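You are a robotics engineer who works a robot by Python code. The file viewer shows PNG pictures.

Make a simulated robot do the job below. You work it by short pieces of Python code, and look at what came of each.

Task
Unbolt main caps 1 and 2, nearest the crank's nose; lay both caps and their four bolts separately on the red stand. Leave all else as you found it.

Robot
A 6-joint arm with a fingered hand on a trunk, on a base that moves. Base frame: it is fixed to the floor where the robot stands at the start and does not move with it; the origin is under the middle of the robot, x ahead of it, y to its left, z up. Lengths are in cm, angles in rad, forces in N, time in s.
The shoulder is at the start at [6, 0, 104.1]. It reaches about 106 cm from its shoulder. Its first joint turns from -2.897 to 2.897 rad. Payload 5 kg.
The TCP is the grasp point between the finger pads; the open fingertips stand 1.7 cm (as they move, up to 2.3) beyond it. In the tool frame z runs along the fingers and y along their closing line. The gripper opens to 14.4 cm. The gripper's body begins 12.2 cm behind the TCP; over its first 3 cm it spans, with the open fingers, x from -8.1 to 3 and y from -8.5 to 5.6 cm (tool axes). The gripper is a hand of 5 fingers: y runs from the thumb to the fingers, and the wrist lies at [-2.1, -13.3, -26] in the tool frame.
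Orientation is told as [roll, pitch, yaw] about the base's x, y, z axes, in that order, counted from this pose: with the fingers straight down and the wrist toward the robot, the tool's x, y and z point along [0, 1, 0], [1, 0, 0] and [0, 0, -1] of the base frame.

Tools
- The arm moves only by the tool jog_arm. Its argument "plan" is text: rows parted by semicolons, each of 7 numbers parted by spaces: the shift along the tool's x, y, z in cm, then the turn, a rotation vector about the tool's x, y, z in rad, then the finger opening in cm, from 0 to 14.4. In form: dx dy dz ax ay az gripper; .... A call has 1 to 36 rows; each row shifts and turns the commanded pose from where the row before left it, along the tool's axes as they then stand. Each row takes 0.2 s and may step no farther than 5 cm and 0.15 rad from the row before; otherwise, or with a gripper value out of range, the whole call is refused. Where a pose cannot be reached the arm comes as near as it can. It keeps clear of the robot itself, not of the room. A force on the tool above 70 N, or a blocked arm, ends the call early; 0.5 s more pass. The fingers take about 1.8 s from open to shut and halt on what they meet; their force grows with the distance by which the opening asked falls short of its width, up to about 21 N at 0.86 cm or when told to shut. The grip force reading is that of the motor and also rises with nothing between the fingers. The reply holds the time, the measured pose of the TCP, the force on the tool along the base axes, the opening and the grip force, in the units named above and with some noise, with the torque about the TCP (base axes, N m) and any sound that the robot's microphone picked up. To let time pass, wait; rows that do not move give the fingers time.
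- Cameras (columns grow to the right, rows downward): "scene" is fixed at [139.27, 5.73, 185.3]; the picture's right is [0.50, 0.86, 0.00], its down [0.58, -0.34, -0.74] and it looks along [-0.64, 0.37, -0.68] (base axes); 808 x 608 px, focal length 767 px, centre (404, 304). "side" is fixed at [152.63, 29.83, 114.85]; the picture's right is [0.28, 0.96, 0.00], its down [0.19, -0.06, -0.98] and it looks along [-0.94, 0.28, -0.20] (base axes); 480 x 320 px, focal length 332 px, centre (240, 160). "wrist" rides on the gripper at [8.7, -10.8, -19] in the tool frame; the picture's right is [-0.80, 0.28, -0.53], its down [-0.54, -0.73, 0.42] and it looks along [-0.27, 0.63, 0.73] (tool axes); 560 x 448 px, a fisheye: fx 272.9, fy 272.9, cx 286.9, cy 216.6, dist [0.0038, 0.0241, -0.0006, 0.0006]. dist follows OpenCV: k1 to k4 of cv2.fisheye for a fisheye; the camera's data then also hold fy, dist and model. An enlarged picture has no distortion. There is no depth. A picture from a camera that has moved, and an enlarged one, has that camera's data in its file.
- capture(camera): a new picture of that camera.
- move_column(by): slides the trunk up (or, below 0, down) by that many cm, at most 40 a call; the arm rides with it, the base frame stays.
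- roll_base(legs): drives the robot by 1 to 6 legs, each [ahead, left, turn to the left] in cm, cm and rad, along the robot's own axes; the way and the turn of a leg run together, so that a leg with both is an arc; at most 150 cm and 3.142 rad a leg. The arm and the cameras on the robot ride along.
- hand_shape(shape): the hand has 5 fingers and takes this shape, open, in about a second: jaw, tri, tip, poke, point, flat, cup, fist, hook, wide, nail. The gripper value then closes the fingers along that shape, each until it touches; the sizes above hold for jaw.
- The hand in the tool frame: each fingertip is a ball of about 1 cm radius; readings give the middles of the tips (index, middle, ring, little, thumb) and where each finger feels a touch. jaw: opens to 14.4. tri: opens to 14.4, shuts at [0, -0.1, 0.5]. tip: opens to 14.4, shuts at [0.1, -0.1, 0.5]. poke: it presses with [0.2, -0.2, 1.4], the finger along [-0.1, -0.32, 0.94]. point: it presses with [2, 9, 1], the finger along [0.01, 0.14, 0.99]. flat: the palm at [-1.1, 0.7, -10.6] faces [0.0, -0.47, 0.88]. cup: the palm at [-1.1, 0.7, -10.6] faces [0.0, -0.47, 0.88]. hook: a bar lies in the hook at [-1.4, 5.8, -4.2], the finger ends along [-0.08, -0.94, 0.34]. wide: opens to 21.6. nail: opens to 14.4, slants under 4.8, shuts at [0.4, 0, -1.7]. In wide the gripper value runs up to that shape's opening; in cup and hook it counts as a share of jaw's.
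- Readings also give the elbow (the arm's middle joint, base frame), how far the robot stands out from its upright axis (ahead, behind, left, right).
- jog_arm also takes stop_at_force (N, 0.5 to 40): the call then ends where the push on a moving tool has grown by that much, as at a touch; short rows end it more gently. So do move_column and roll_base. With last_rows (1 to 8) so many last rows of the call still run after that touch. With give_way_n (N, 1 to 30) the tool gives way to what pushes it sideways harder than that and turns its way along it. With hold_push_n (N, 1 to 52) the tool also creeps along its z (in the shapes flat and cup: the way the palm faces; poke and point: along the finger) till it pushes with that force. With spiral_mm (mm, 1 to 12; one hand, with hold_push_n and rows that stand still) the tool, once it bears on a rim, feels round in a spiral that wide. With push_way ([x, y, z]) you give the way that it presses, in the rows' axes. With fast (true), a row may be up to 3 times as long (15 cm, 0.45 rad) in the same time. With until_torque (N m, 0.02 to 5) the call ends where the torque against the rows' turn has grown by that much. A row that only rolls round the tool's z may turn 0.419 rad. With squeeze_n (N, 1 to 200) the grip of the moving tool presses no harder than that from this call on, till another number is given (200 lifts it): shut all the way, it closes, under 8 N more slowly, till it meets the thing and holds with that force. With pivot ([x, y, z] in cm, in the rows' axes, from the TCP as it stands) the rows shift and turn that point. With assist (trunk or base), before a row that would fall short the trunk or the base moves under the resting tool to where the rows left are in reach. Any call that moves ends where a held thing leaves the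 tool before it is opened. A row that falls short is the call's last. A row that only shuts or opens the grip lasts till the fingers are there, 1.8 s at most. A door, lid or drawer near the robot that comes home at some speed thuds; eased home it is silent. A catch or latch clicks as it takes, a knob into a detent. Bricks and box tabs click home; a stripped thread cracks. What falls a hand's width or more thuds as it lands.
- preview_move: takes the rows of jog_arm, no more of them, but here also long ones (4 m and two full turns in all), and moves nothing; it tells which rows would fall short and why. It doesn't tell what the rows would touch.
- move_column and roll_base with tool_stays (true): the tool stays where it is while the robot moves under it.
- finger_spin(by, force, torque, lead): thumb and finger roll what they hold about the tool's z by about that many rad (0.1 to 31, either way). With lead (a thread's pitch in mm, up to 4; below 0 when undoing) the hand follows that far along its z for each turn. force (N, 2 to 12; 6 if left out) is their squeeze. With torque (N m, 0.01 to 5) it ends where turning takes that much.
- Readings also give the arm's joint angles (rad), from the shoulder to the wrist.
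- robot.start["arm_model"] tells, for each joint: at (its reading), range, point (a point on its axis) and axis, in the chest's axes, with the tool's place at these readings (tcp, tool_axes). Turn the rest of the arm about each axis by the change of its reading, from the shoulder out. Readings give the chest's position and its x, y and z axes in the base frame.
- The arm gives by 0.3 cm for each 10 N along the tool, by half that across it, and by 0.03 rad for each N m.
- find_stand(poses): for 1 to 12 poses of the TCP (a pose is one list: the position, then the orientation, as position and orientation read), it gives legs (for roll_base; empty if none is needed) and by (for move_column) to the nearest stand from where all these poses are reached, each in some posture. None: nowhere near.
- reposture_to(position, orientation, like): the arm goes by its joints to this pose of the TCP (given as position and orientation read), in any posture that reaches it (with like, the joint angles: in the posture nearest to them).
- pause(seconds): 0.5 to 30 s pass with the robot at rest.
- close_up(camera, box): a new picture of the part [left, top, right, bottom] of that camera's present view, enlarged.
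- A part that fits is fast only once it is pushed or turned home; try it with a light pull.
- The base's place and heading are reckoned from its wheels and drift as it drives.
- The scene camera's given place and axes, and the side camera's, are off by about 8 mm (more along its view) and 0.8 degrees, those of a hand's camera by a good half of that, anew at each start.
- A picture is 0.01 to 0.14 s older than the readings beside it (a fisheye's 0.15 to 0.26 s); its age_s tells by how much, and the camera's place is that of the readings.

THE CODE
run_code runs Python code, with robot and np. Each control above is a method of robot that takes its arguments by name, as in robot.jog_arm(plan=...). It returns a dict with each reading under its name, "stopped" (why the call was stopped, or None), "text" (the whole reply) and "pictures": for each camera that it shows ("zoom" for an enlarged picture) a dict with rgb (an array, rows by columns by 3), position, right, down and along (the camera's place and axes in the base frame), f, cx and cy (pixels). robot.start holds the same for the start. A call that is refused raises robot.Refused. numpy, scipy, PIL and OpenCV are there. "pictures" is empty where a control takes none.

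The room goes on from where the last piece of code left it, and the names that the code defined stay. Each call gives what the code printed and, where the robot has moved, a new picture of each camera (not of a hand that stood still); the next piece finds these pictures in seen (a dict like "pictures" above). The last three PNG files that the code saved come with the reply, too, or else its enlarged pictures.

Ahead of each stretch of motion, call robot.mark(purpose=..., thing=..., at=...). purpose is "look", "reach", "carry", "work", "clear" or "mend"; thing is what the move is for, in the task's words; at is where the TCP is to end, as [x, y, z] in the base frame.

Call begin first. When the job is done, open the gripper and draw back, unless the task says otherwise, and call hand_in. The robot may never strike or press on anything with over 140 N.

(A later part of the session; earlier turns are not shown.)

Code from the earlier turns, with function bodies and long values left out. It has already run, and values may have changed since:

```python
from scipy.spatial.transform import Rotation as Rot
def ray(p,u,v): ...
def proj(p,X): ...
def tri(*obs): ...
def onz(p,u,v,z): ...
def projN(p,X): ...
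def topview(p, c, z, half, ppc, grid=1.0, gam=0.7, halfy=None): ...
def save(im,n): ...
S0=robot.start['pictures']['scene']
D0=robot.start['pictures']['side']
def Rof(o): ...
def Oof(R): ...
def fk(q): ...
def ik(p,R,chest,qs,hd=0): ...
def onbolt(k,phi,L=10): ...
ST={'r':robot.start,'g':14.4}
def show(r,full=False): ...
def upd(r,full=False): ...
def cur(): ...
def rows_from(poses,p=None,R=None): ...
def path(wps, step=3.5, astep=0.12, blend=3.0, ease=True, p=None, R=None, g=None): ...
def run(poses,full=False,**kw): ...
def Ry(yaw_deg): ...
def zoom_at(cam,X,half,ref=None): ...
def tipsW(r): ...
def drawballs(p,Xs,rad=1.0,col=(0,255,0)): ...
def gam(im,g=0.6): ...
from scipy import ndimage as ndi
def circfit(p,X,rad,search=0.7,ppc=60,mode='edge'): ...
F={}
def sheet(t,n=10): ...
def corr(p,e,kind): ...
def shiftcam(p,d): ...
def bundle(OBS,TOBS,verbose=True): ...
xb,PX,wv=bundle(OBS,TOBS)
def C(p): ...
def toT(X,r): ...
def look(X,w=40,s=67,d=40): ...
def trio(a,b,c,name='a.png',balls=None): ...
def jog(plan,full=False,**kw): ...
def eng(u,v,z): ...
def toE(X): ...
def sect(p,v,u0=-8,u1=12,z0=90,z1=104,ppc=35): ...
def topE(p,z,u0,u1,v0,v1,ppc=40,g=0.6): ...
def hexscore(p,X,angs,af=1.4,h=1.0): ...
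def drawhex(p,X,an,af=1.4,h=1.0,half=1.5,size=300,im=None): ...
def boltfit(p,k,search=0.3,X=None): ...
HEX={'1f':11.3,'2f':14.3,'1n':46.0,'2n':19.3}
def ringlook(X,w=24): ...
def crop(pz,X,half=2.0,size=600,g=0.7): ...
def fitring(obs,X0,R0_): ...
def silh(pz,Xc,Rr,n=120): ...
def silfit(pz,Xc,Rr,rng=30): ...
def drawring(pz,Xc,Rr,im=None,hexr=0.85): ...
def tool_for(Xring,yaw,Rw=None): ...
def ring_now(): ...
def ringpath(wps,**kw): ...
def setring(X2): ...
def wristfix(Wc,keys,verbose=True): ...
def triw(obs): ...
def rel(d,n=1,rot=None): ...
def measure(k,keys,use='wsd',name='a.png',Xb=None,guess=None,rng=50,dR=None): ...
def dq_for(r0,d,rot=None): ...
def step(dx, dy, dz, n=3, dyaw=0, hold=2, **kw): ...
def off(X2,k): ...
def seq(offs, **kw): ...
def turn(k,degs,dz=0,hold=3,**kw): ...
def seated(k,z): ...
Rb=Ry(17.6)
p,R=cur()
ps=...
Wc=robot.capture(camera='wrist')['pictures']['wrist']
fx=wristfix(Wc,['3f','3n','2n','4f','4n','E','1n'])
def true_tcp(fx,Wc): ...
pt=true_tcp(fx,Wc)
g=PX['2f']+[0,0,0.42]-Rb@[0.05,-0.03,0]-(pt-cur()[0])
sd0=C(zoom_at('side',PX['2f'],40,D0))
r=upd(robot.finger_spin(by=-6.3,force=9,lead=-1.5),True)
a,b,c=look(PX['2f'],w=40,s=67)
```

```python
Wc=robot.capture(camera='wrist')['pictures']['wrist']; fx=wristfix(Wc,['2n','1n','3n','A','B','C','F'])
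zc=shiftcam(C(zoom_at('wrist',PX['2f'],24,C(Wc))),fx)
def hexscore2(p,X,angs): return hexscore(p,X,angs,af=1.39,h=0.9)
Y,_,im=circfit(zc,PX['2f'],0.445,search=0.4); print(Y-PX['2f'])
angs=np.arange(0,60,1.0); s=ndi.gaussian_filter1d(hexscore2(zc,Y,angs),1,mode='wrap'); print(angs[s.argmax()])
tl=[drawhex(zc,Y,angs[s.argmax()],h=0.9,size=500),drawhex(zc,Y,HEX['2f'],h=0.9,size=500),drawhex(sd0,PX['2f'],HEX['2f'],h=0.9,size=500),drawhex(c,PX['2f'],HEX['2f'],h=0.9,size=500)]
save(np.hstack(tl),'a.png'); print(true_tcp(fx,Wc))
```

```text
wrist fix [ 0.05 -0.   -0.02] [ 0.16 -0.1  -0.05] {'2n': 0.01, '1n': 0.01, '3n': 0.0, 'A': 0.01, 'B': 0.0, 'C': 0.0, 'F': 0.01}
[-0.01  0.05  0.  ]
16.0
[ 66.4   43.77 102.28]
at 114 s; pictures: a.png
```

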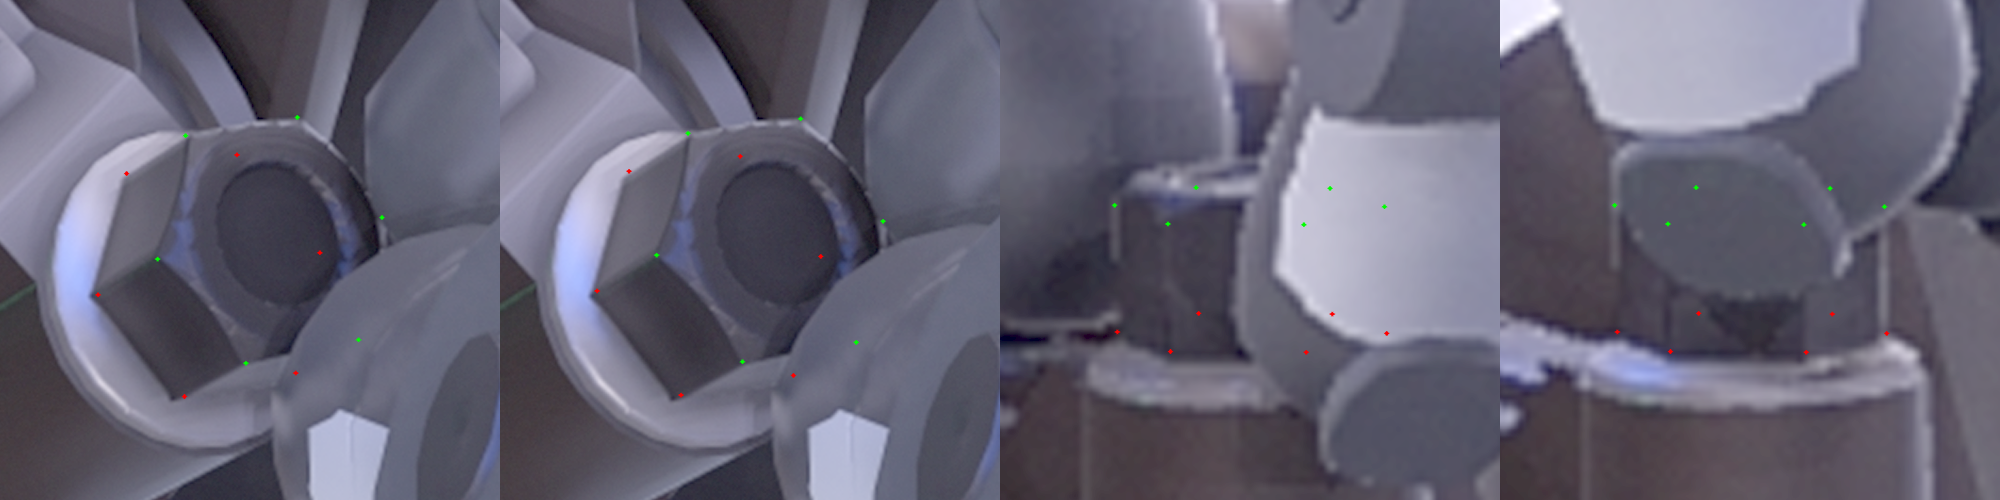

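```python
p,R=cur(); dpt=true_tcp(fx,Wc)-p
robot.mark(purpose='mend',thing='far bolt of main cap 2',at=list(PX['2f']+[0,0,0.25]))
R1=Ry(65)
g=PX['2f']+[0,0,0.28]-R1@[0.05,-0.03,0]-[0.06,0.03,0]
r=run(path([(p+[0,0,0.8],R,2.6),(g+[0,0,1.8],Ry(100),2.6),(g+[0,0,1.4],R1,2.5)],step=1.5,astep=0.13,blend=0.6))
Wc=robot.capture(camera='wrist')['pictures']['wrist']; fx=wristfix(Wc,['2n','1n','3n','3f','4n','F','E']); pt=true_tcp(fx,Wc); print(pt,pt-cur()[0])
g=PX['2f']+[0,0,0.28]-R1@[0.05,-0.03,0]-(pt-cur()[0])
r=run(path([(g,R1,2.5)],step=0.5),stop_at_force=3); print(r.get('touch'))
r=jog('0 0 0 0 0 0 0; 0 0 0 0 0 0 0; 0 0 0 0 0 0 0',True,squeeze_n=200)
a,b,c=look(PX['2f'],w=40,s=67)
trio(a,b,c)
```

```text
t 116.7 pos [65.15, 43.18, 102.97] ori [0.001, -0.001, 1.135] F [0.1, 0.6, -0.8] T [-0.01, -0.03, 0.04] w 2.55 ff 0.1 stopped: None
wrist fix [ 0.23 -0.11 -0.02] [0.08 0.31 0.8 ] {'2n': 0.0, '1n': 0.01, '3n': 0.02, '3f': 0.02, '4n': 0.03, 'F': 0.03, 'E': 0.37}
[ 65.19  43.27 102.9 ] [ 0.04  0.09 -0.07]
t 117.9 pos [65.23, 43.28, 101.43] ori [0.0, 0.0, 1.138] F [0.1, -0.2, -0.6] T [0.01, 0.01, 0.01] w 2.55 ff 0.1 stopped: None
None
t 119.8 pos [64.75, 43.21, 101.34] ori [0.006, 0.0, 1.137] F [-8.1, 6.7, -0.1] T [0.1, 0.09, 0.01] w 1.02 ff 21.2 stopped: None
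clock: 119.8
position: [64.75, 43.21, 101.34]
orientation: [0.006, 0.0, 1.137]
contact_force: [-8.1, 6.7, -0.1]
mean force: [-0.61, 1.08, 0.16]
wrist_torque: [0.1, 0.09, 0.01]
grip_width: 1.02
finger_force: 21.2
shape: tip
fingertips: [[0.38, 1.21, 0.52], [-1.19, -0.47, -8.08], [-3.49, -0.83, -9.07], [-5.23, -0.86, -9.96], [0.08, -1.45, 0.25]]
touch: [[-0.02, 0.61, 0.48], -, -, -, [-0.15, -0.55, 0.29]]
joint angles: [-0.567, 0.183, 0.0, 1.745, 0.305, 0.834, -1.094]
elbow: [27.61, 8.56, 138.13]
joints allow a turn about the tool's z of: [2.793, -1.571]
trunk travel left (down, up): [-45.0, 14.0]
robot x, y, heading: [12.86, 3.34, 0.004]
stands out: [61.4, 31.9, 46.3, 31.9]
chest position: [13.12, 3.32, 104.22]
chest axes: [[1.0, 0.0012, -0.0004], [-0.0012, 1.0, -0.0016], [0.0004, 0.0016, 1.0]]
at 120 s; pictures: scene, wrist, side, a.png, s_a.png
```

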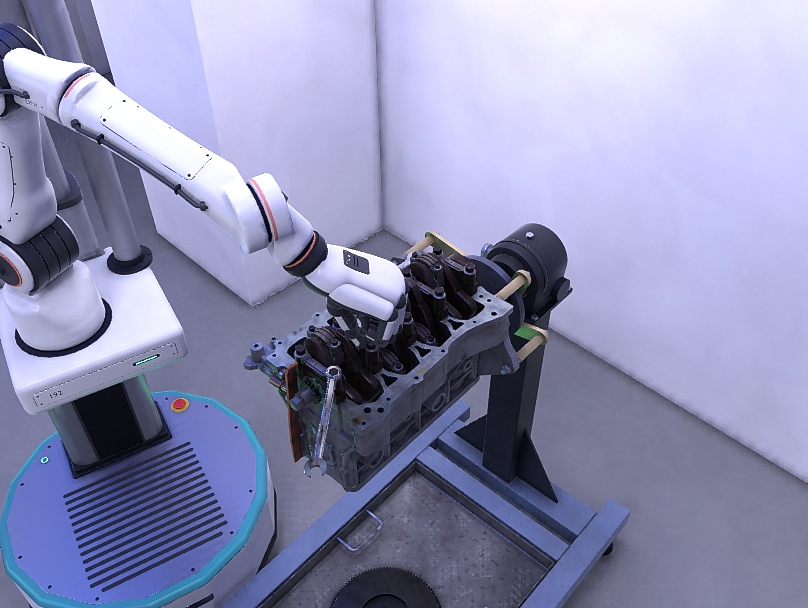

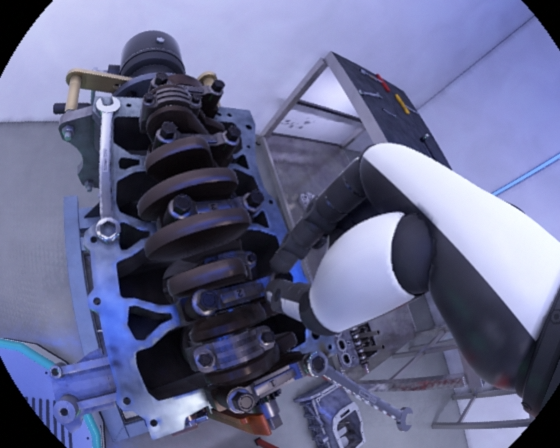

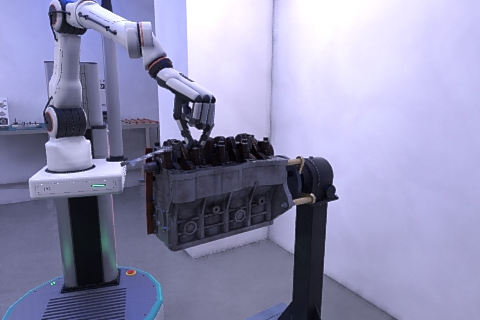

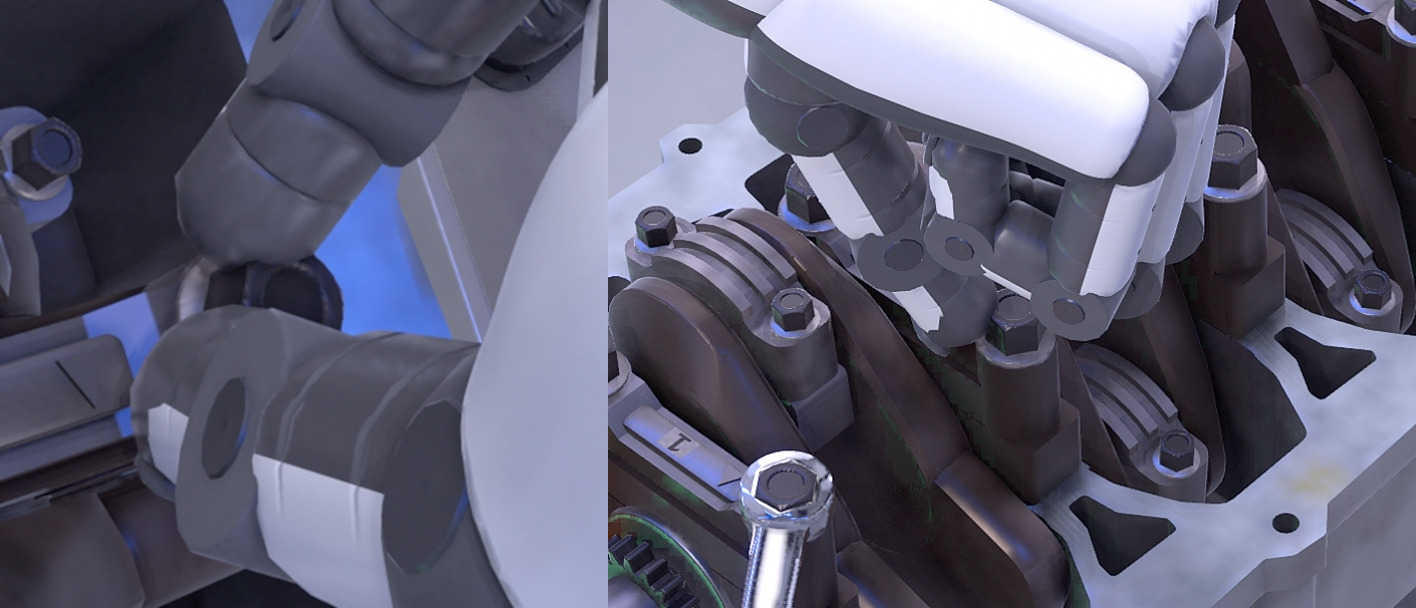

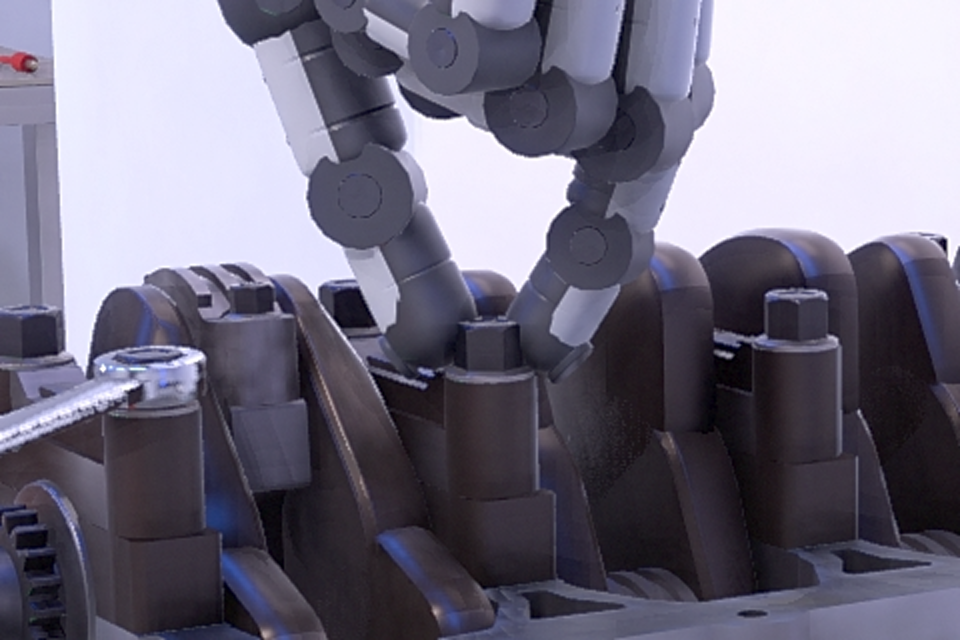

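```python
r=jog('0 0 0 0 0 0 2.5'); p,R=cur(); print(r['chest position'],r['robot x, y, heading'])
R1=Ry(44.5)
g=PX['2f']+[0,0,0.3]-R1@[0.1,-0.05,0]-[0.04,0.05,0]
r=run(path([(g,R1,2.5)],step=1.0,astep=0.1)+[(g,R1,2.5)]*2); print(r.get('touch'))
Wc=robot.capture(camera='wrist')['pictures']['wrist']; fx=wristfix(Wc,['2n','1n','3n','3f','4n','F']); pt=true_tcp(fx,Wc); print(pt,pt-cur()[0],'bolt in tool',cur()[1].T@(PX['2f']-pt))
```

```text
t 122.6 pos [64.56, 43.53, 101.26] ori [0.01, 0.001, 1.135] F [-0.4, 1.0, -1.0] T [-0.02, -0.03, 0.0] w 2.7 ff 0.0 stopped: None
[13.16, 3.29, 104.22] [12.87, 3.34, 0.002]
t 124.1 pos [65.86, 42.87, 101.62] ori [-0.01, -0.003, 0.777] F [0.0, -0.5, 0.2] T [-0.01, 0.0, 0.0] w 2.64 ff 0.2 stopped: None
None
wrist fix [ 0.19  0.18 -0.06] [ 0.04  0.05 -0.1 ] {'2n': 0.01, '1n': 0.01, '3n': 0.0, '3f': 0.03, '4n': 0.01, 'F': 0.03}
[ 66.03  43.04 101.55] [ 0.17  0.17 -0.07] bolt in tool [ 0.72 -0.46  0.41]
at 124 s; pictures: scene, wrist, side, 445_zoom.png, 446_zoom.png, 447_zoom.png
```

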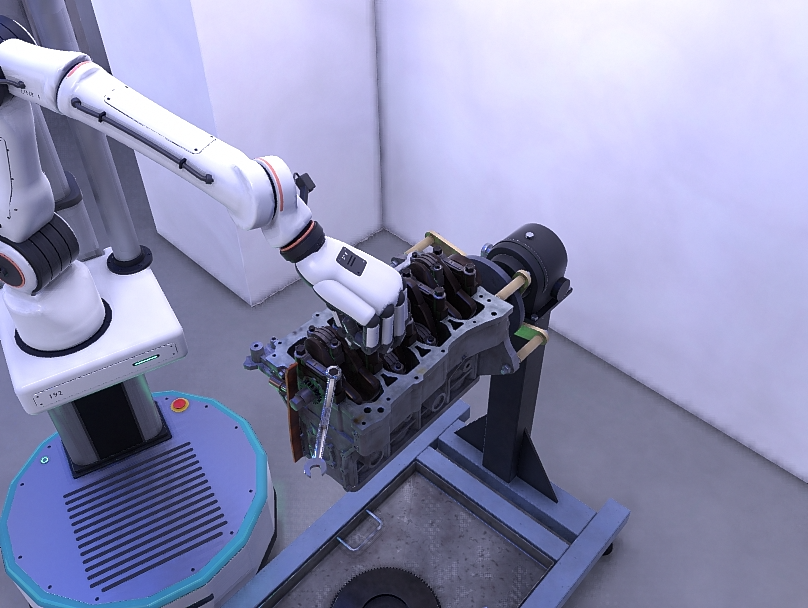

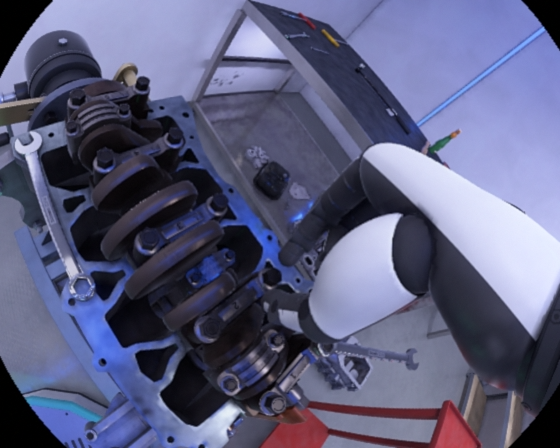

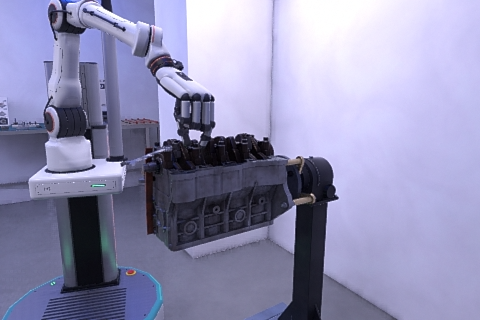

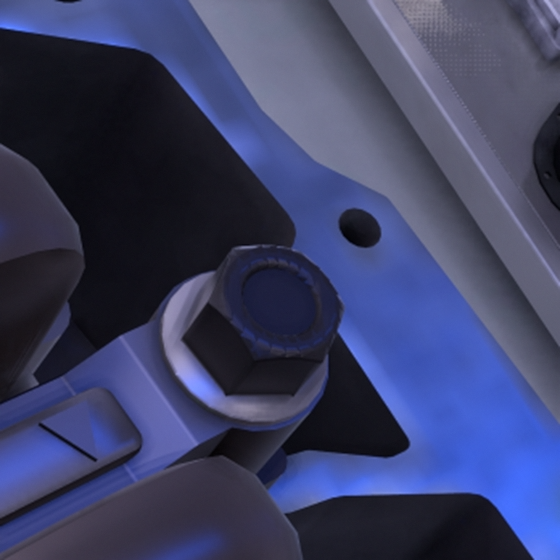

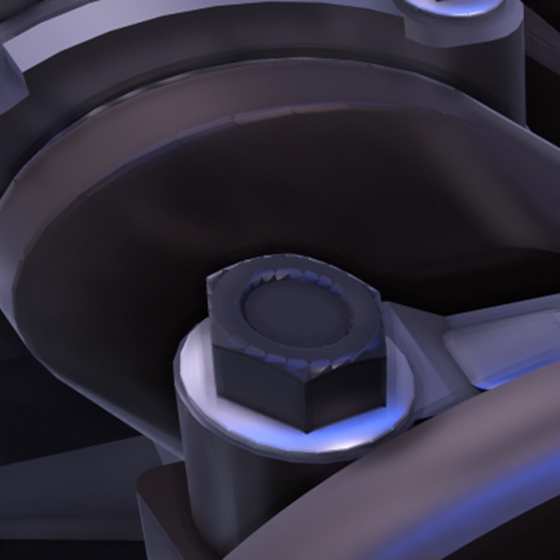

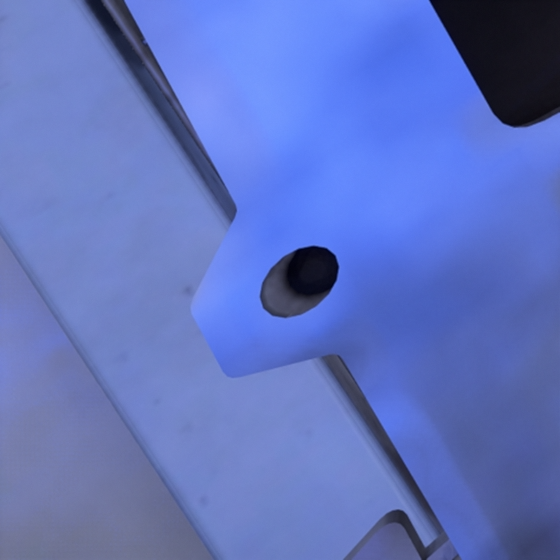

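```python
CMD={'p':cur()[0],'R':cur()[1]}
def cmd(): return CMD['p'].copy(),CMD['R'].copy()
def resync(): CMD['p'],CMD['R']=cur()
def run(poses,full=False,**kw):
    r=None
    for i in range(0,len(poses),36):
        ch=poses[i:i+36]
        r=robot.jog_arm(plan=rows_from(ch,*cmd()),**kw); ST['g']=ch[-1][2]; upd(r,full)
        if r['stopped']: resync(); break
        CMD['p'],CMD['R']=np.array(ch[-1][0],float),ch[-1][1]
    return r
_path=path
def path(wps,p=None,R=None,**kw):
    if p is None: p,R=cmd()
    return _path(wps,p=p,R=R,**kw)
def grip(g,n=1,**kw):
    p,R=cmd(); return run([(p,R,g)]*n,**kw)
p,R=cmd(); g=p+R@[0.62,-0.41,0.12]
r=run([(p+(g-p)*t,R,2.5) for t in (0.4,0.8,1,1)])
Wc=robot.capture(camera='wrist')['pictures']['wrist']; fx=wristfix(Wc,['2n','1n','3n','3f','4n']); pt=true_tcp(fx,Wc); e=cur()[1].T@(PX['2f']-pt); print(pt,pt-cur()[0],'bolt in tool',e)
if abs(e[0]-0.1)<0.25 and abs(e[1])<0.35:
    r=grip(0,3); print(r['fingertips'],r.get('touch'))
a,b,c=look(PX['2f'],w=40,s=67)
trio(a,b,c)
```

```text
t 125.2 pos [65.07, 42.9, 101.51] ori [-0.01, -0.003, 0.777] F [-0.2, 0.1, 0.2] T [-0.02, -0.04, 0.01] w 2.64 ff 0.0 stopped: None
wrist fix [0.1  0.12 0.01] [-0.05  0.05  0.03] {'2n': 0.03, '1n': 0.01, '3n': 0.04, '3f': 0.2, '4n': 0.01}
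[ 65.15  43.01 101.51] [ 0.08  0.11 -0.  ] bolt in tool [0.13 0.19 0.37]
t 127.3 pos [65.11, 42.96, 101.44] ori [-0.013, -0.005, 0.774] F [3.7, -0.5, 0.2] T [-0.01, -0.03, -0.01] w 0.86 ff 20.8 stopped: None
[[0.35, 1.57, 0.67], [-1.19, -0.45, -7.9], [-3.56, -0.84, -8.95], [-5.09, -0.98, -9.73], [0.16, -1.31, 0.34]] [[0.37, 0.93, 0.69], None, None, None, [0.14, -0.45, 0.33]]
at 127 s; pictures: scene, wrist, side, a.png, s_a.png
```

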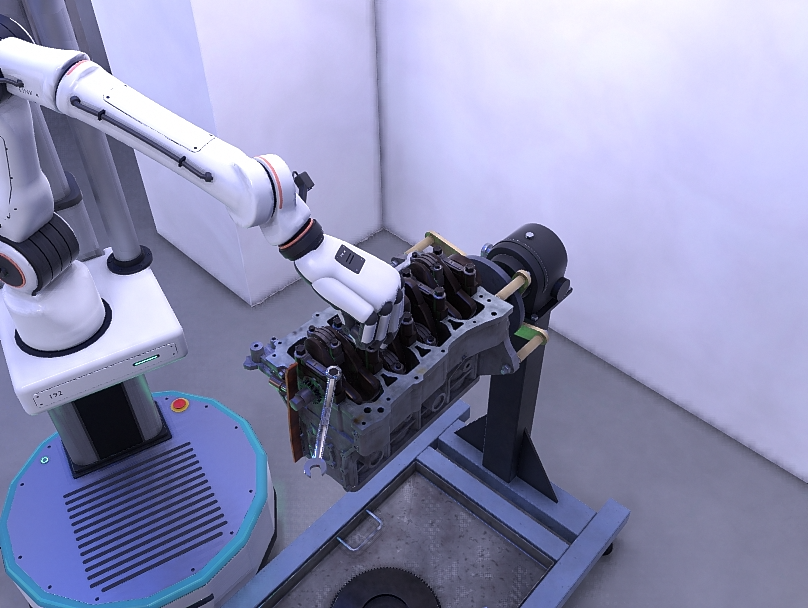

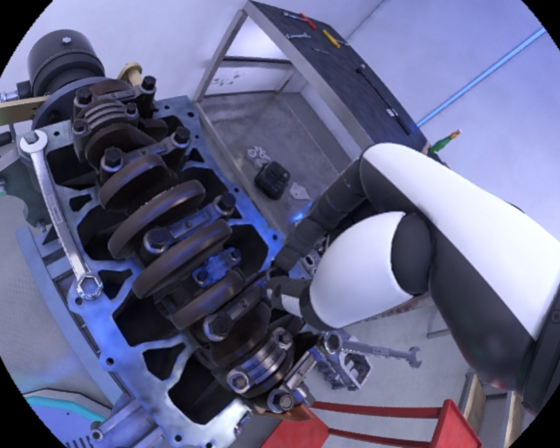

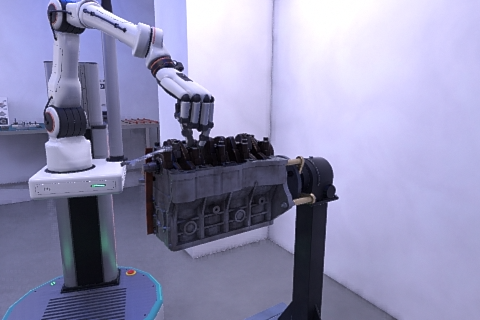

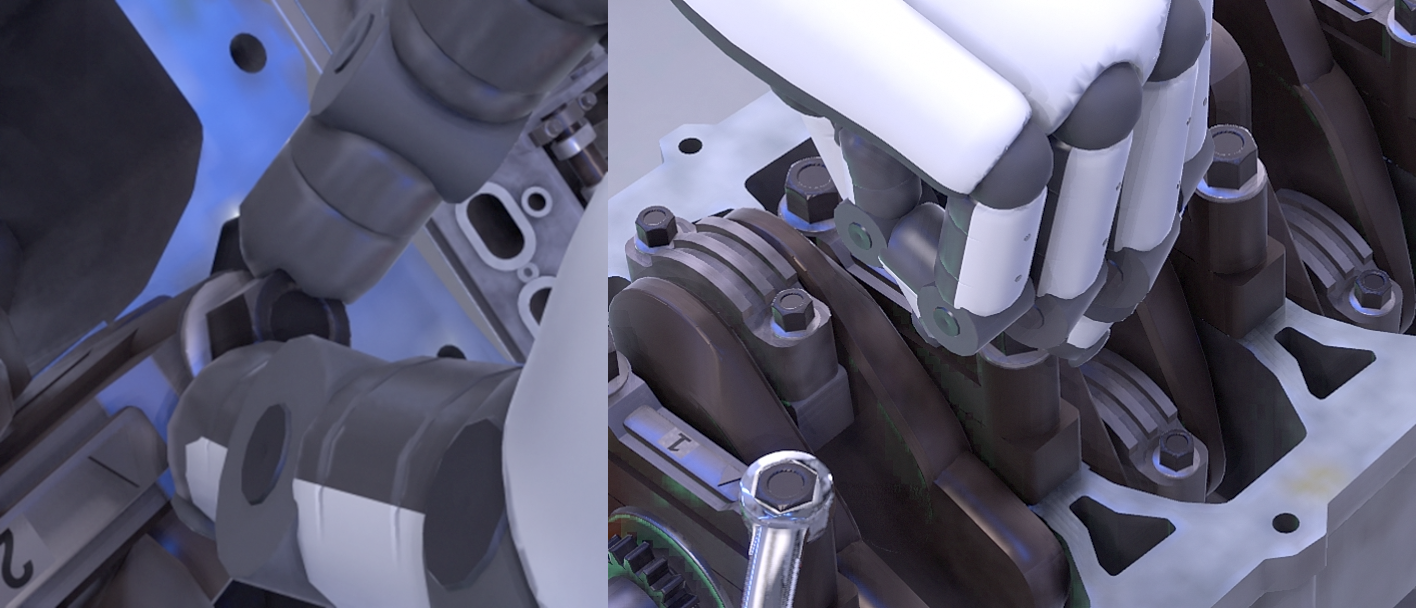

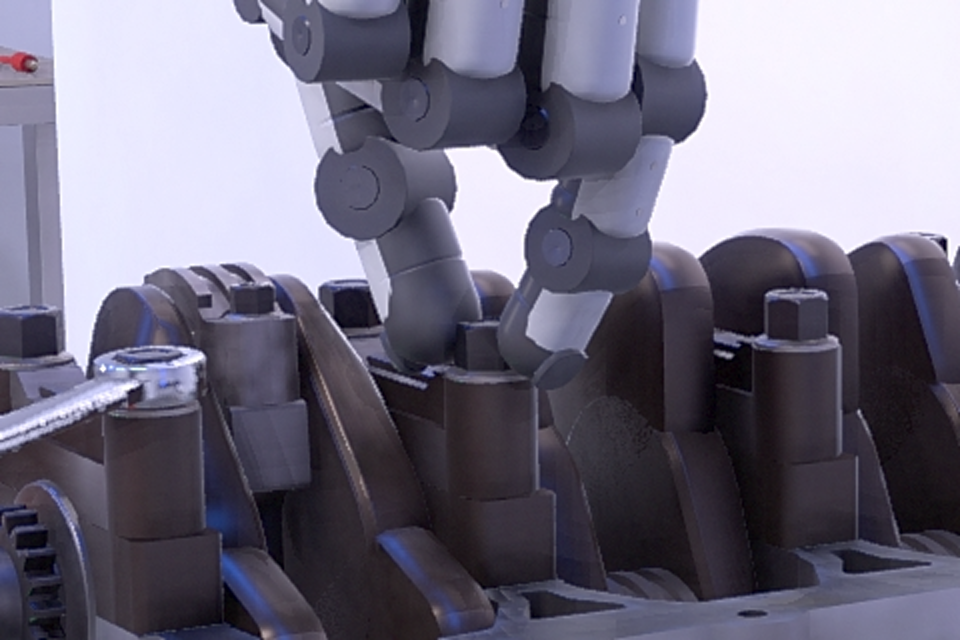

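```python
def spin_poses(piv,degs,dz=0,g=0,p=None,R=None):
    if p is None: p,R=cmd()
    out=[]
    for a in degs:
        Q=Rot.from_rotvec([0,0,np.radians(a)]).as_matrix(); out.append((piv+Q@(p-piv)+[0,0,dz*a/degs[-1]],Q@R,g))
    return out
p,R=cmd(); piv=p+R@[0.15,0.15,0]
robot.mark(purpose='work',thing='far bolt of main cap 2',at=list(p))
ps=spin_poses(piv,[3,7,12,17,22,26,28]); r=run(ps+[ps[-1]]*2); print(r['fingertips'],r.get('touch'),r.get('mean force'))
a,b,c=look(PX['2f'],w=40,s=67)
trio(a,b,c)
save(np.hstack([drawhex(q,PX['2f'],HEX['2f'],h=0.9,size=500) for q in (a,b,c)]),'b.png')
```

```text
t 129.4 pos [65.21, 42.94, 101.48] ori [-0.005, -0.01, 1.268] F [0.2, 0.9, -0.4] T [0.04, -0.01, -0.02] w 0.79 ff 20.7 stopped: None
[[0.35, 1.57, 0.67], [-1.25, -0.27, -8.32], [-3.63, -0.59, -9.31], [-5.19, -0.76, -10.06], [-0.18, -1.33, 0.51]] [[0.16, 0.9, 0.63], None, None, None, [0.03, -0.46, 0.44]] [0.77, 0.61, -0.14]
at 129 s; pictures: scene, wrist, side, a.png, s_a.png, b.png
```

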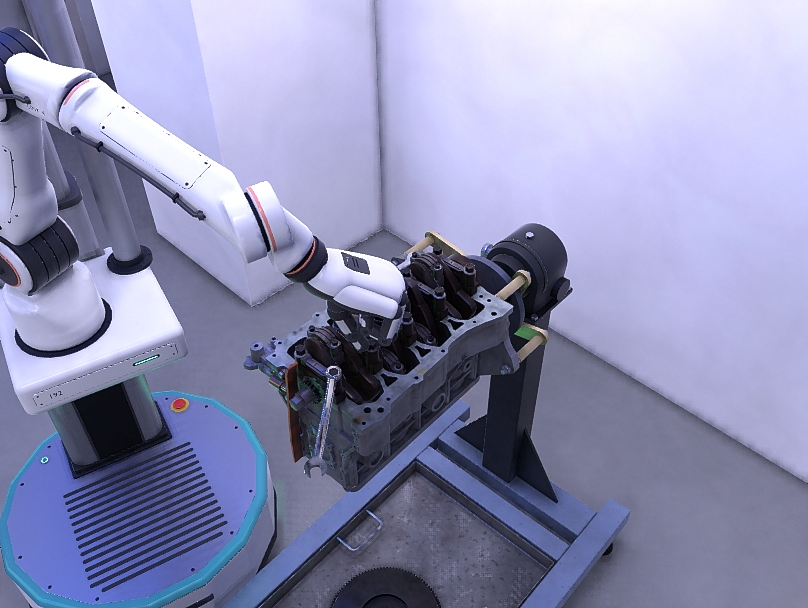

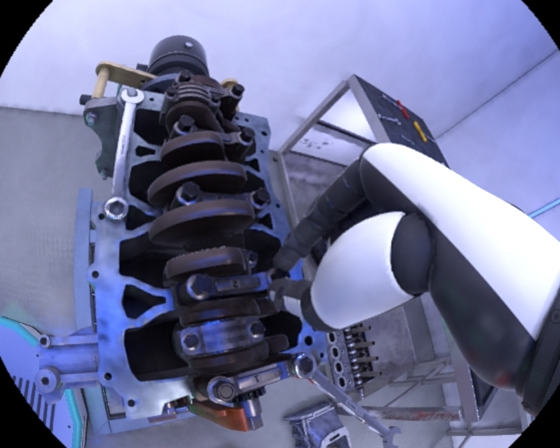

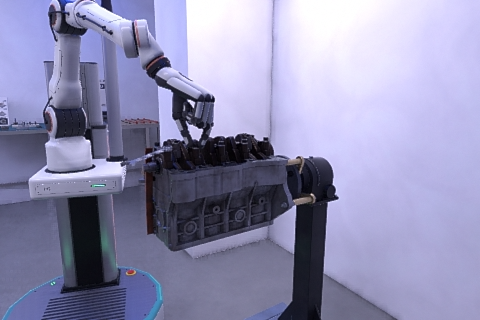

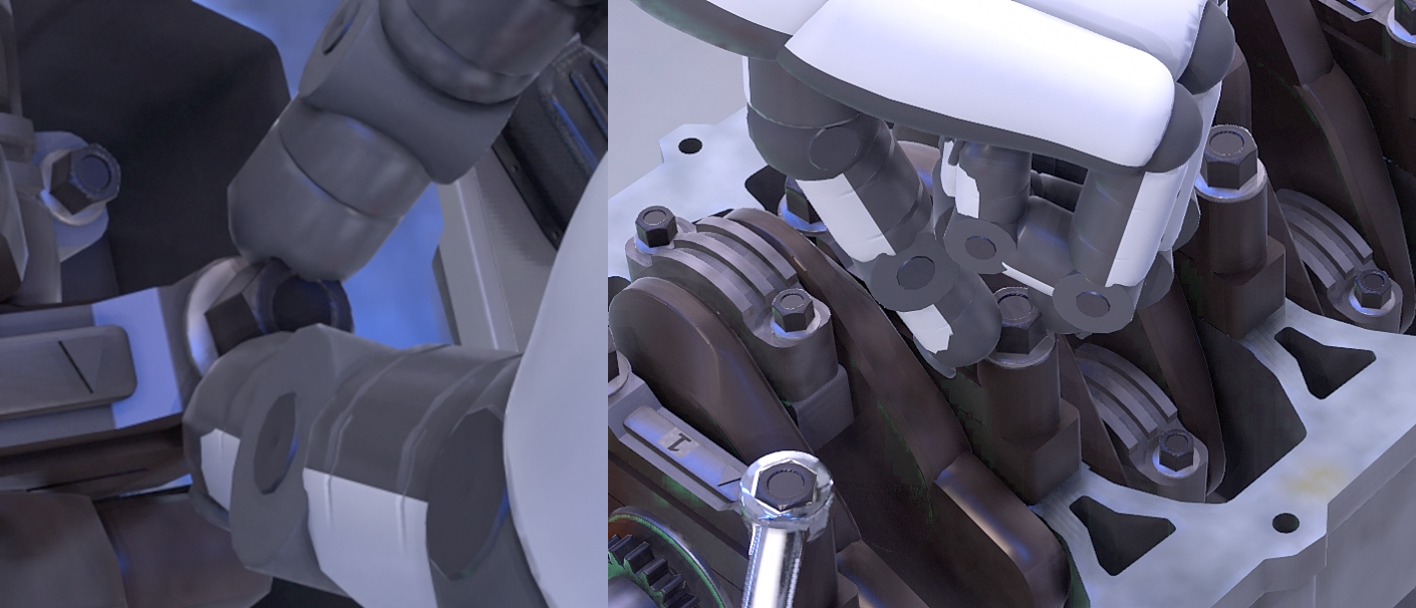

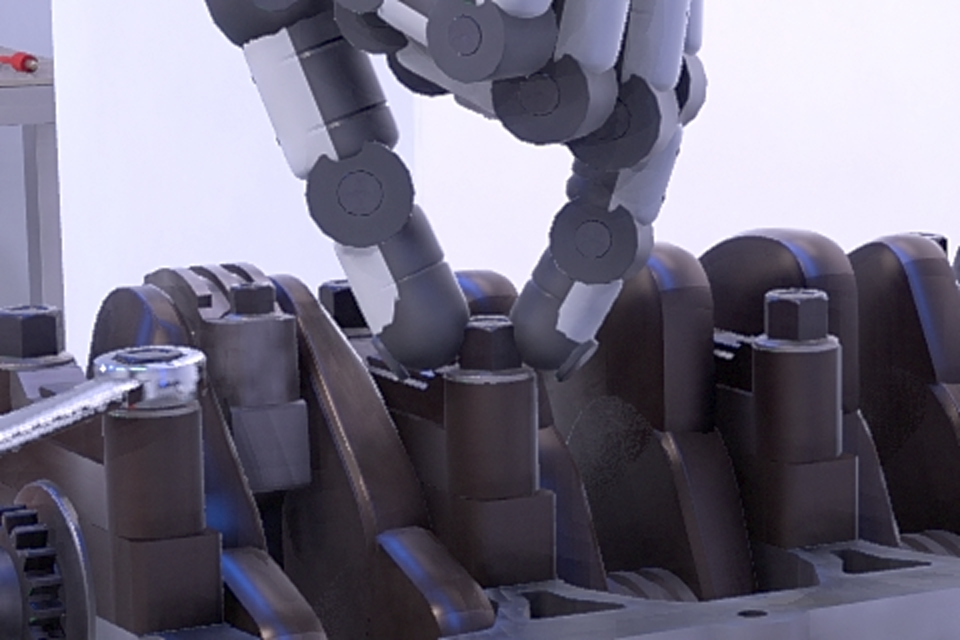

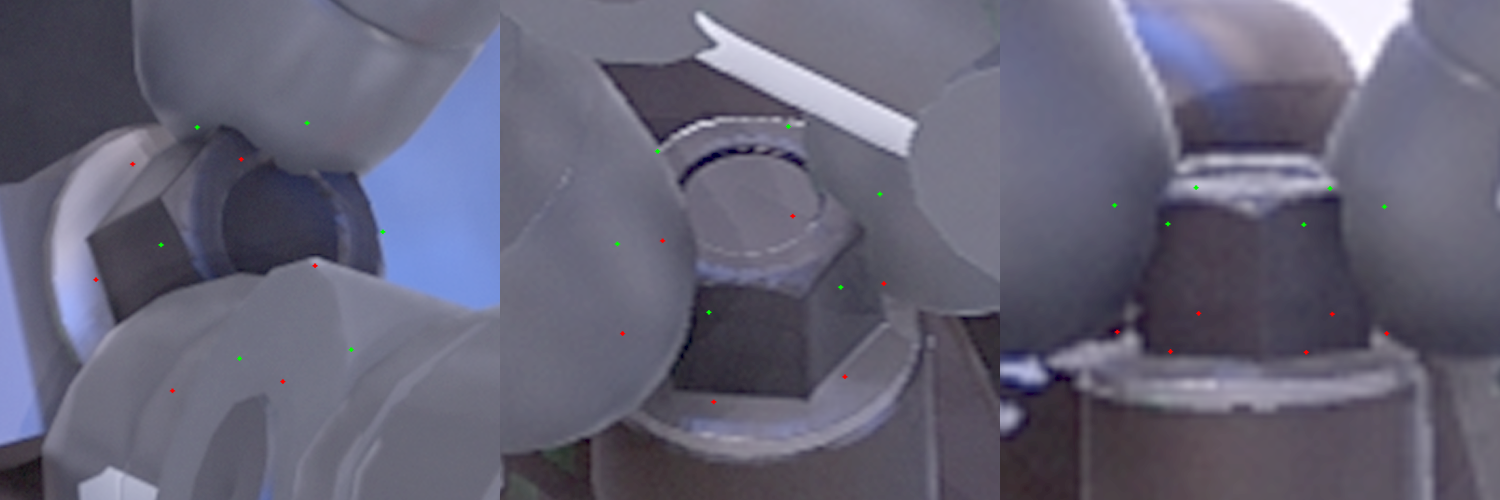

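```python
chest=np.array([13.1,3.2,104.05])
for k in ['2f','1n']:
    q=np.array(ST['r']['joint angles']); rows=[]
    for y in list(range(75,166,15)):
        q,e=ik(PX[k]+[0,0,0.5],Ry(y),chest,q); rows.append((y,q.copy(),e))
    q=np.array(ST['r']['joint angles'])
    for y in list(range(60,-136,-15)):
        q,e=ik(PX[k]+[0,0,0.5],Ry(y),chest,q); rows.append((y,q.copy(),e))
    print(k)
    for y,q,e in sorted(rows,key=lambda t:t[0]): print(y,q,round(e,2))
```

```text
2f
-135 [-0.76  0.81  0.    0.81 -1.32  2.86  1.81] 4.03
-120 [-0.8   0.81  0.    0.81 -1.48  2.86  1.55] 3.18
-105 [-0.85  0.82  0.    0.79 -1.62  2.86  1.3 ] 1.52
-90 [-0.88  0.8   0.    0.83 -1.57  2.68  1.24] 0.0
-75 [-0.91  0.68  0.    1.03 -1.37  2.31  1.34] 0.0
-60 [-0.93  0.56  0.    1.21 -1.26  2.02  1.34] 0.0
-45 [-0.94  0.45  0.    1.38 -1.18  1.75  1.3 ] 0.0
-30 [-0.93  0.35  0.    1.52 -1.11  1.5   1.23] 0.0
-15 [-0.9   0.26  0.    1.65 -1.03  1.25  1.11] 0.0
0 [-0.86  0.19  0.    1.74 -0.91  1.02  0.92] 0.0
15 [-0.8   0.14  0.    1.8  -0.71  0.81  0.63] 0.0
30 [-0.73  0.12  0.    1.82 -0.4   0.67  0.18] 0.0
45 [-0.65  0.13  0.    1.81 -0.02  0.66 -0.4 ] 0.0
60 [-0.59  0.17  0.    1.76  0.24  0.78 -0.94] 0.0
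75 [-0.54  0.24  0.    1.67  0.34  0.97 -1.35] 0.0
90 [-0.51  0.32  0.    1.56  0.33  1.2  -1.68] 0.0
105 [-0.49  0.42  0.    1.42  0.26  1.44 -1.97] 0.0
120 [-0.5   0.53  0.    1.26  0.14  1.7  -2.24] 0.0
135 [-0.51  0.65  0.    1.08 -0.03  1.97 -2.52] 0.0
150 [-0.54  0.77  0.    0.88 -0.25  2.27 -2.85] 0.0
165 [-0.59  0.75  0.    0.9  -0.35  2.29 -3.  ] 3.46
1n
-135 [-0.69  0.61  0.    1.14 -1.29  2.79  1.82] 0.0
-120 [-0.75  0.57  0.    1.2  -1.3   2.64  1.72] 0.0
-105 [-0.79  0.51  0.    1.29 -1.27  2.45  1.66] 0.0
-90 [-0.83  0.43  0.    1.41 -1.24  2.25  1.61] 0.0
-75 [-0.87  0.34  0.    1.53 -1.2   2.04  1.55] 0.0
-60 [-0.89  0.25  0.    1.66 -1.17  1.83  1.48] 0.0
-45 [-0.89  0.16  0.    1.78 -1.14  1.61  1.4 ] 0.0
-30 [-0.88  0.06  0.    1.89 -1.09  1.39  1.28] 0.0
-15 [-0.84 -0.02  0.    1.98 -1.02  1.16  1.13] 0.0
0 [-0.78 -0.09  0.    2.06 -0.88  0.93  0.9 ] 0.0
15 [-0.7  -0.14  0.    2.1  -0.64  0.73  0.54] 0.0
30 [-0.61 -0.15  0.    2.11 -0.26  0.62 -0.  ] 0.0
45 [-0.52 -0.12  0.    2.09  0.12  0.66 -0.63] 0.0
60 [-0.45 -0.07  0.    2.03  0.34  0.82 -1.15] 0.0
75 [-0.4   0.01  0.    1.95  0.4   1.02 -1.54] 0.0
90 [-0.37  0.1   0.    1.84  0.36  1.24 -1.86] 0.0
105 [-0.36  0.19  0.    1.73  0.27  1.46 -2.13] 0.0
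120 [-0.38  0.29  0.    1.6   0.14  1.68 -2.39] 0.0
135 [-0.4   0.38  0.    1.48 -0.02  1.9  -2.65] 0.0
150 [-0.44  0.46  0.    1.36 -0.2   2.11 -2.93] 0.0
165 [-0.52  0.46  0.    1.36 -0.3   2.11 -3.  ] 4.2
at 129 s; pictures: none, as the robot has not moved
```

```python
def yaw_of(R): return np.degrees(Oof(R)[2])
def roll_rows(deg,g,mx=0.36):
    # rows that only roll about the tool's z; deg>0 is counter-clockwise from above
    a=np.radians(abs(deg)); n=max(int(np.ceil(a/mx))+1,2); w=np.ones(n); w[0]=w[-1]=0.5; w*=a/w.sum()
    return [(0,0,0,0,0,-np.sign(deg)*x,g) for x in w]
def raw(rows,full=False,**kw):
    r=robot.jog_arm(plan='; '.join(' '.join('%.4f'%x for x in row) for row in rows),**kw); ST['g']=rows[-1][6]; upd(r,full)
    if r['stopped']: resync()
    else:
        for row in rows:
            CMD['p']=CMD['p']+CMD['R']@np.array(row[:3],float); CMD['R']=CMD['R']@Rot.from_rotvec(row[3:6]).as_matrix()
    return r
def to_row(p,R,g):
    P,Q=cmd(); return (*(Q.T@(p-P)),*Rot.from_matrix(Q.T@R).as_rotvec(),g)
RO=np.array([0.08,0.08,0.0])
print(cmd()[0],np.degrees(Oof(cmd()[1])))
y0=yaw_of(cmd()[1]); ctr=PX['2f']-RO; ctr[2]=101.45
r=raw([to_row((cmd()[0]+ctr)/2,Ry(y0+3),0)]+roll_rows(120-y0-3,0)+[(0,0,0,0,0,0,0)],squeeze_n=13); print(r['fingertips'],r.get('touch'))
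r=raw([(0,0,0,0,0,0,2.8),to_row(ctr+[0,0,0.15],Ry(117),2.8)]+roll_rows(-173,2.8)+[(0,0,0,0,0,0,2.8)],True)
a,b,c=look(PX['2f'],w=40,s=67)
trio(a,b,c)
```

```text
[ 65.23  43.05 101.49] [-0.57 -0.17 72.52]
t 130.8 pos [65.36, 43.1, 101.55] ori [-0.007, -0.003, 2.1] F [3.9, 1.2, -0.6] T [0.02, -0.01, -0.01] w 1.0 ff 13.6 stopped: None
[[0.08, 1.58, 0.63], [-1.25, -0.27, -8.32], [-3.63, -0.59, -9.31], [-5.19, -0.76, -10.06], [0.08, -1.39, 0.44]] [[0.11, 0.98, 0.6], None, None, None, [0.16, -0.44, 0.43]]
t 135.6 pos [65.09, 43.06, 101.61] ori [0.005, 0.0, -0.979] F [-0.2, 0.1, 0.5] T [-0.02, 0.01, -0.01] w 2.81 ff 0.0 stopped: None
clock: 135.6
position: [65.09, 43.06, 101.61]
orientation: [0.005, 0.0, -0.979]
contact_force: [-0.2, 0.1, 0.5]
wrist_torque: [-0.02, 0.01, -0.01]
grip_width: 2.81
finger_force: 0.0
shape: tip
fingertips: [[0.0, 2.36, 0.59], [-1.18, -0.52, -6.75], [-3.46, -0.95, -7.77], [-5.13, -1.2, -8.91], [0.01, -2.58, 0.47]]
joint angles: [-0.93, 0.517, 0.0, 1.276, -1.232, 1.936, 1.349]
elbow: [31.61, 19.85, 133.0]
joints allow a turn about the tool's z of: [0.698, -3.665]
trunk travel left (down, up): [-45.0, 14.0]
robot x, y, heading: [12.87, 3.33, 0.004]
stands out: [57.9, 31.9, 56.8, 31.9]
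chest position: [13.09, 3.28, 103.99]
chest axes: [[1.0, 0.0009, -0.0008], [-0.0009, 1.0, -0.0018], [0.0008, 0.0018, 1.0]]
at 136 s; pictures: scene, wrist, side, a.png, s_a.png
```

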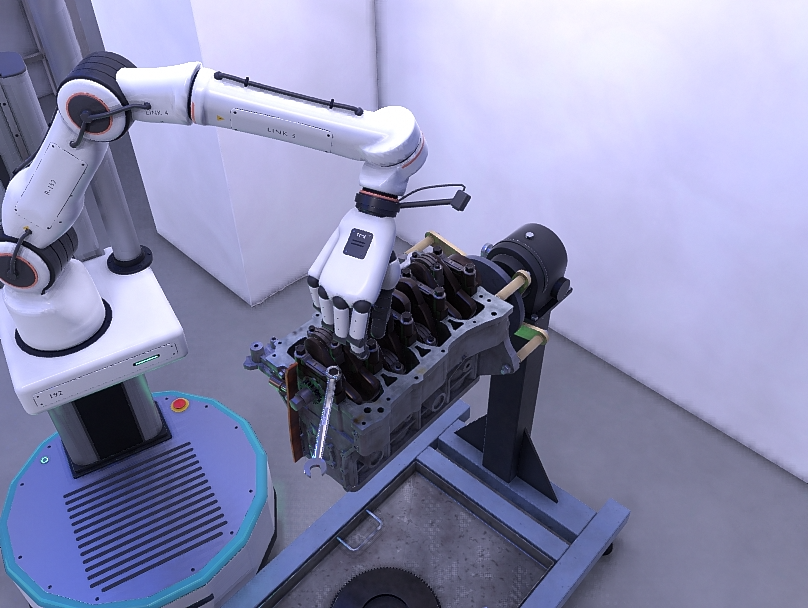

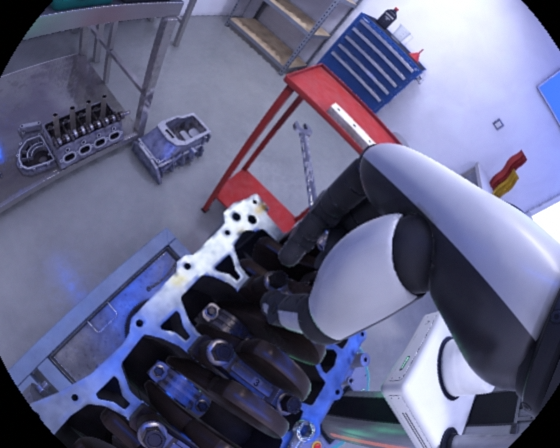

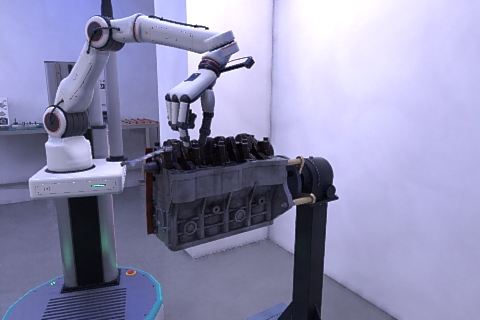

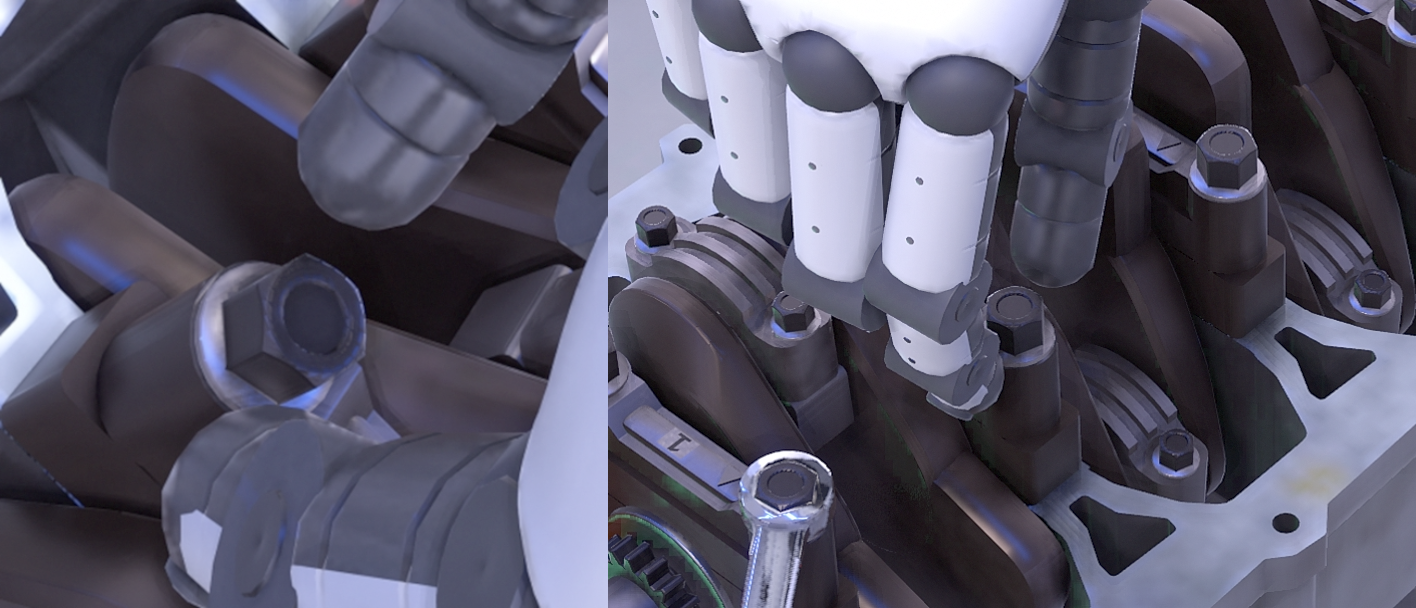

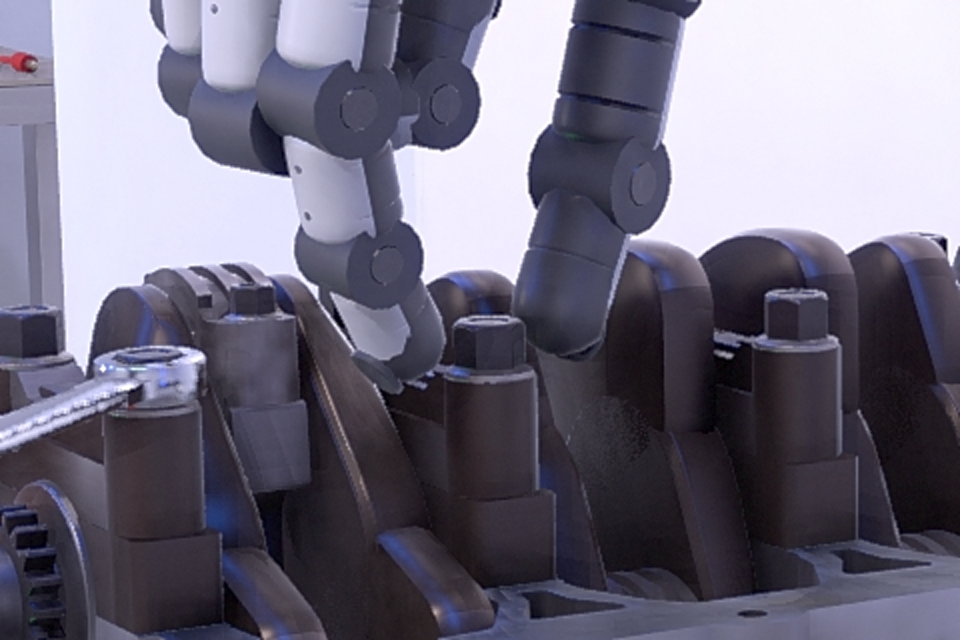

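```python
RISE={k:0.0 for k in HEX}
def boltstate(k,cam='scene',fx=None,Wc=None,search=0.3):
    X=PX[k]+[0,0,RISE[k]]
    z=C(zoom_at('scene',X,67,S0)) if cam=='scene' else shiftcam(C(zoom_at('wrist',X,24,C(Wc))),fx)
    Y,_,_=circfit(z,X,0.445,search=search); o,d=ray(z,*proj(z,Y))
    t=((PX[k]-o)[:2]@d[:2])/(d[:2]@d[:2]); Pn=o+t*d; rise=Pn[2]-PX[k][2]; lat=np.linalg.norm((Pn-PX[k])[:2])
    Xn=PX[k]+[0,0,rise]; angs=np.arange(0,60,1.0); s=ndi.gaussian_filter1d(hexscore(z,Pn,angs,af=1.39,h=0.9),1,mode='wrap'); an=angs[s.argmax()]
    print(k,cam,'rise %.3f lateral %.2f hex %g'%(rise,lat,an)); return rise,an,drawhex(z,Pn,an,h=0.9,size=400,half=2.2)
rise,an,t0=boltstate('2f'); RISE['2f']=rise
print('flat normals at',(an+30)%60-60)
Z=(0,0,0,0,0,0)
def stroke_rows(up=0.0,deg=180,op=2.8):
    return [Z+(0,)]+roll_rows(deg,0)+[Z+(op,),(0,0,-up,0,0,0,op)]+roll_rows(-deg,op)
r=raw(stroke_rows(0.05)+[Z+(2.8,)])
rise,an,t1=boltstate('2f'); RISE['2f']=rise
save(np.hstack([t0,t1]),'a.png')
```

```text
2f scene rise 0.030 lateral 0.01 hex 29
flat normals at -1.0
t 143.7 pos [65.19, 43.1, 101.68] ori [0.009, 0.002, -0.978] F [-0.5, -0.3, 0.3] T [-0.01, -0.02, 0.0] w 2.84 ff 0.0 stopped: None
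2f scene rise 0.105 lateral 0.01 hex 36
at 144 s; pictures: scene, wrist, side, a.png
```

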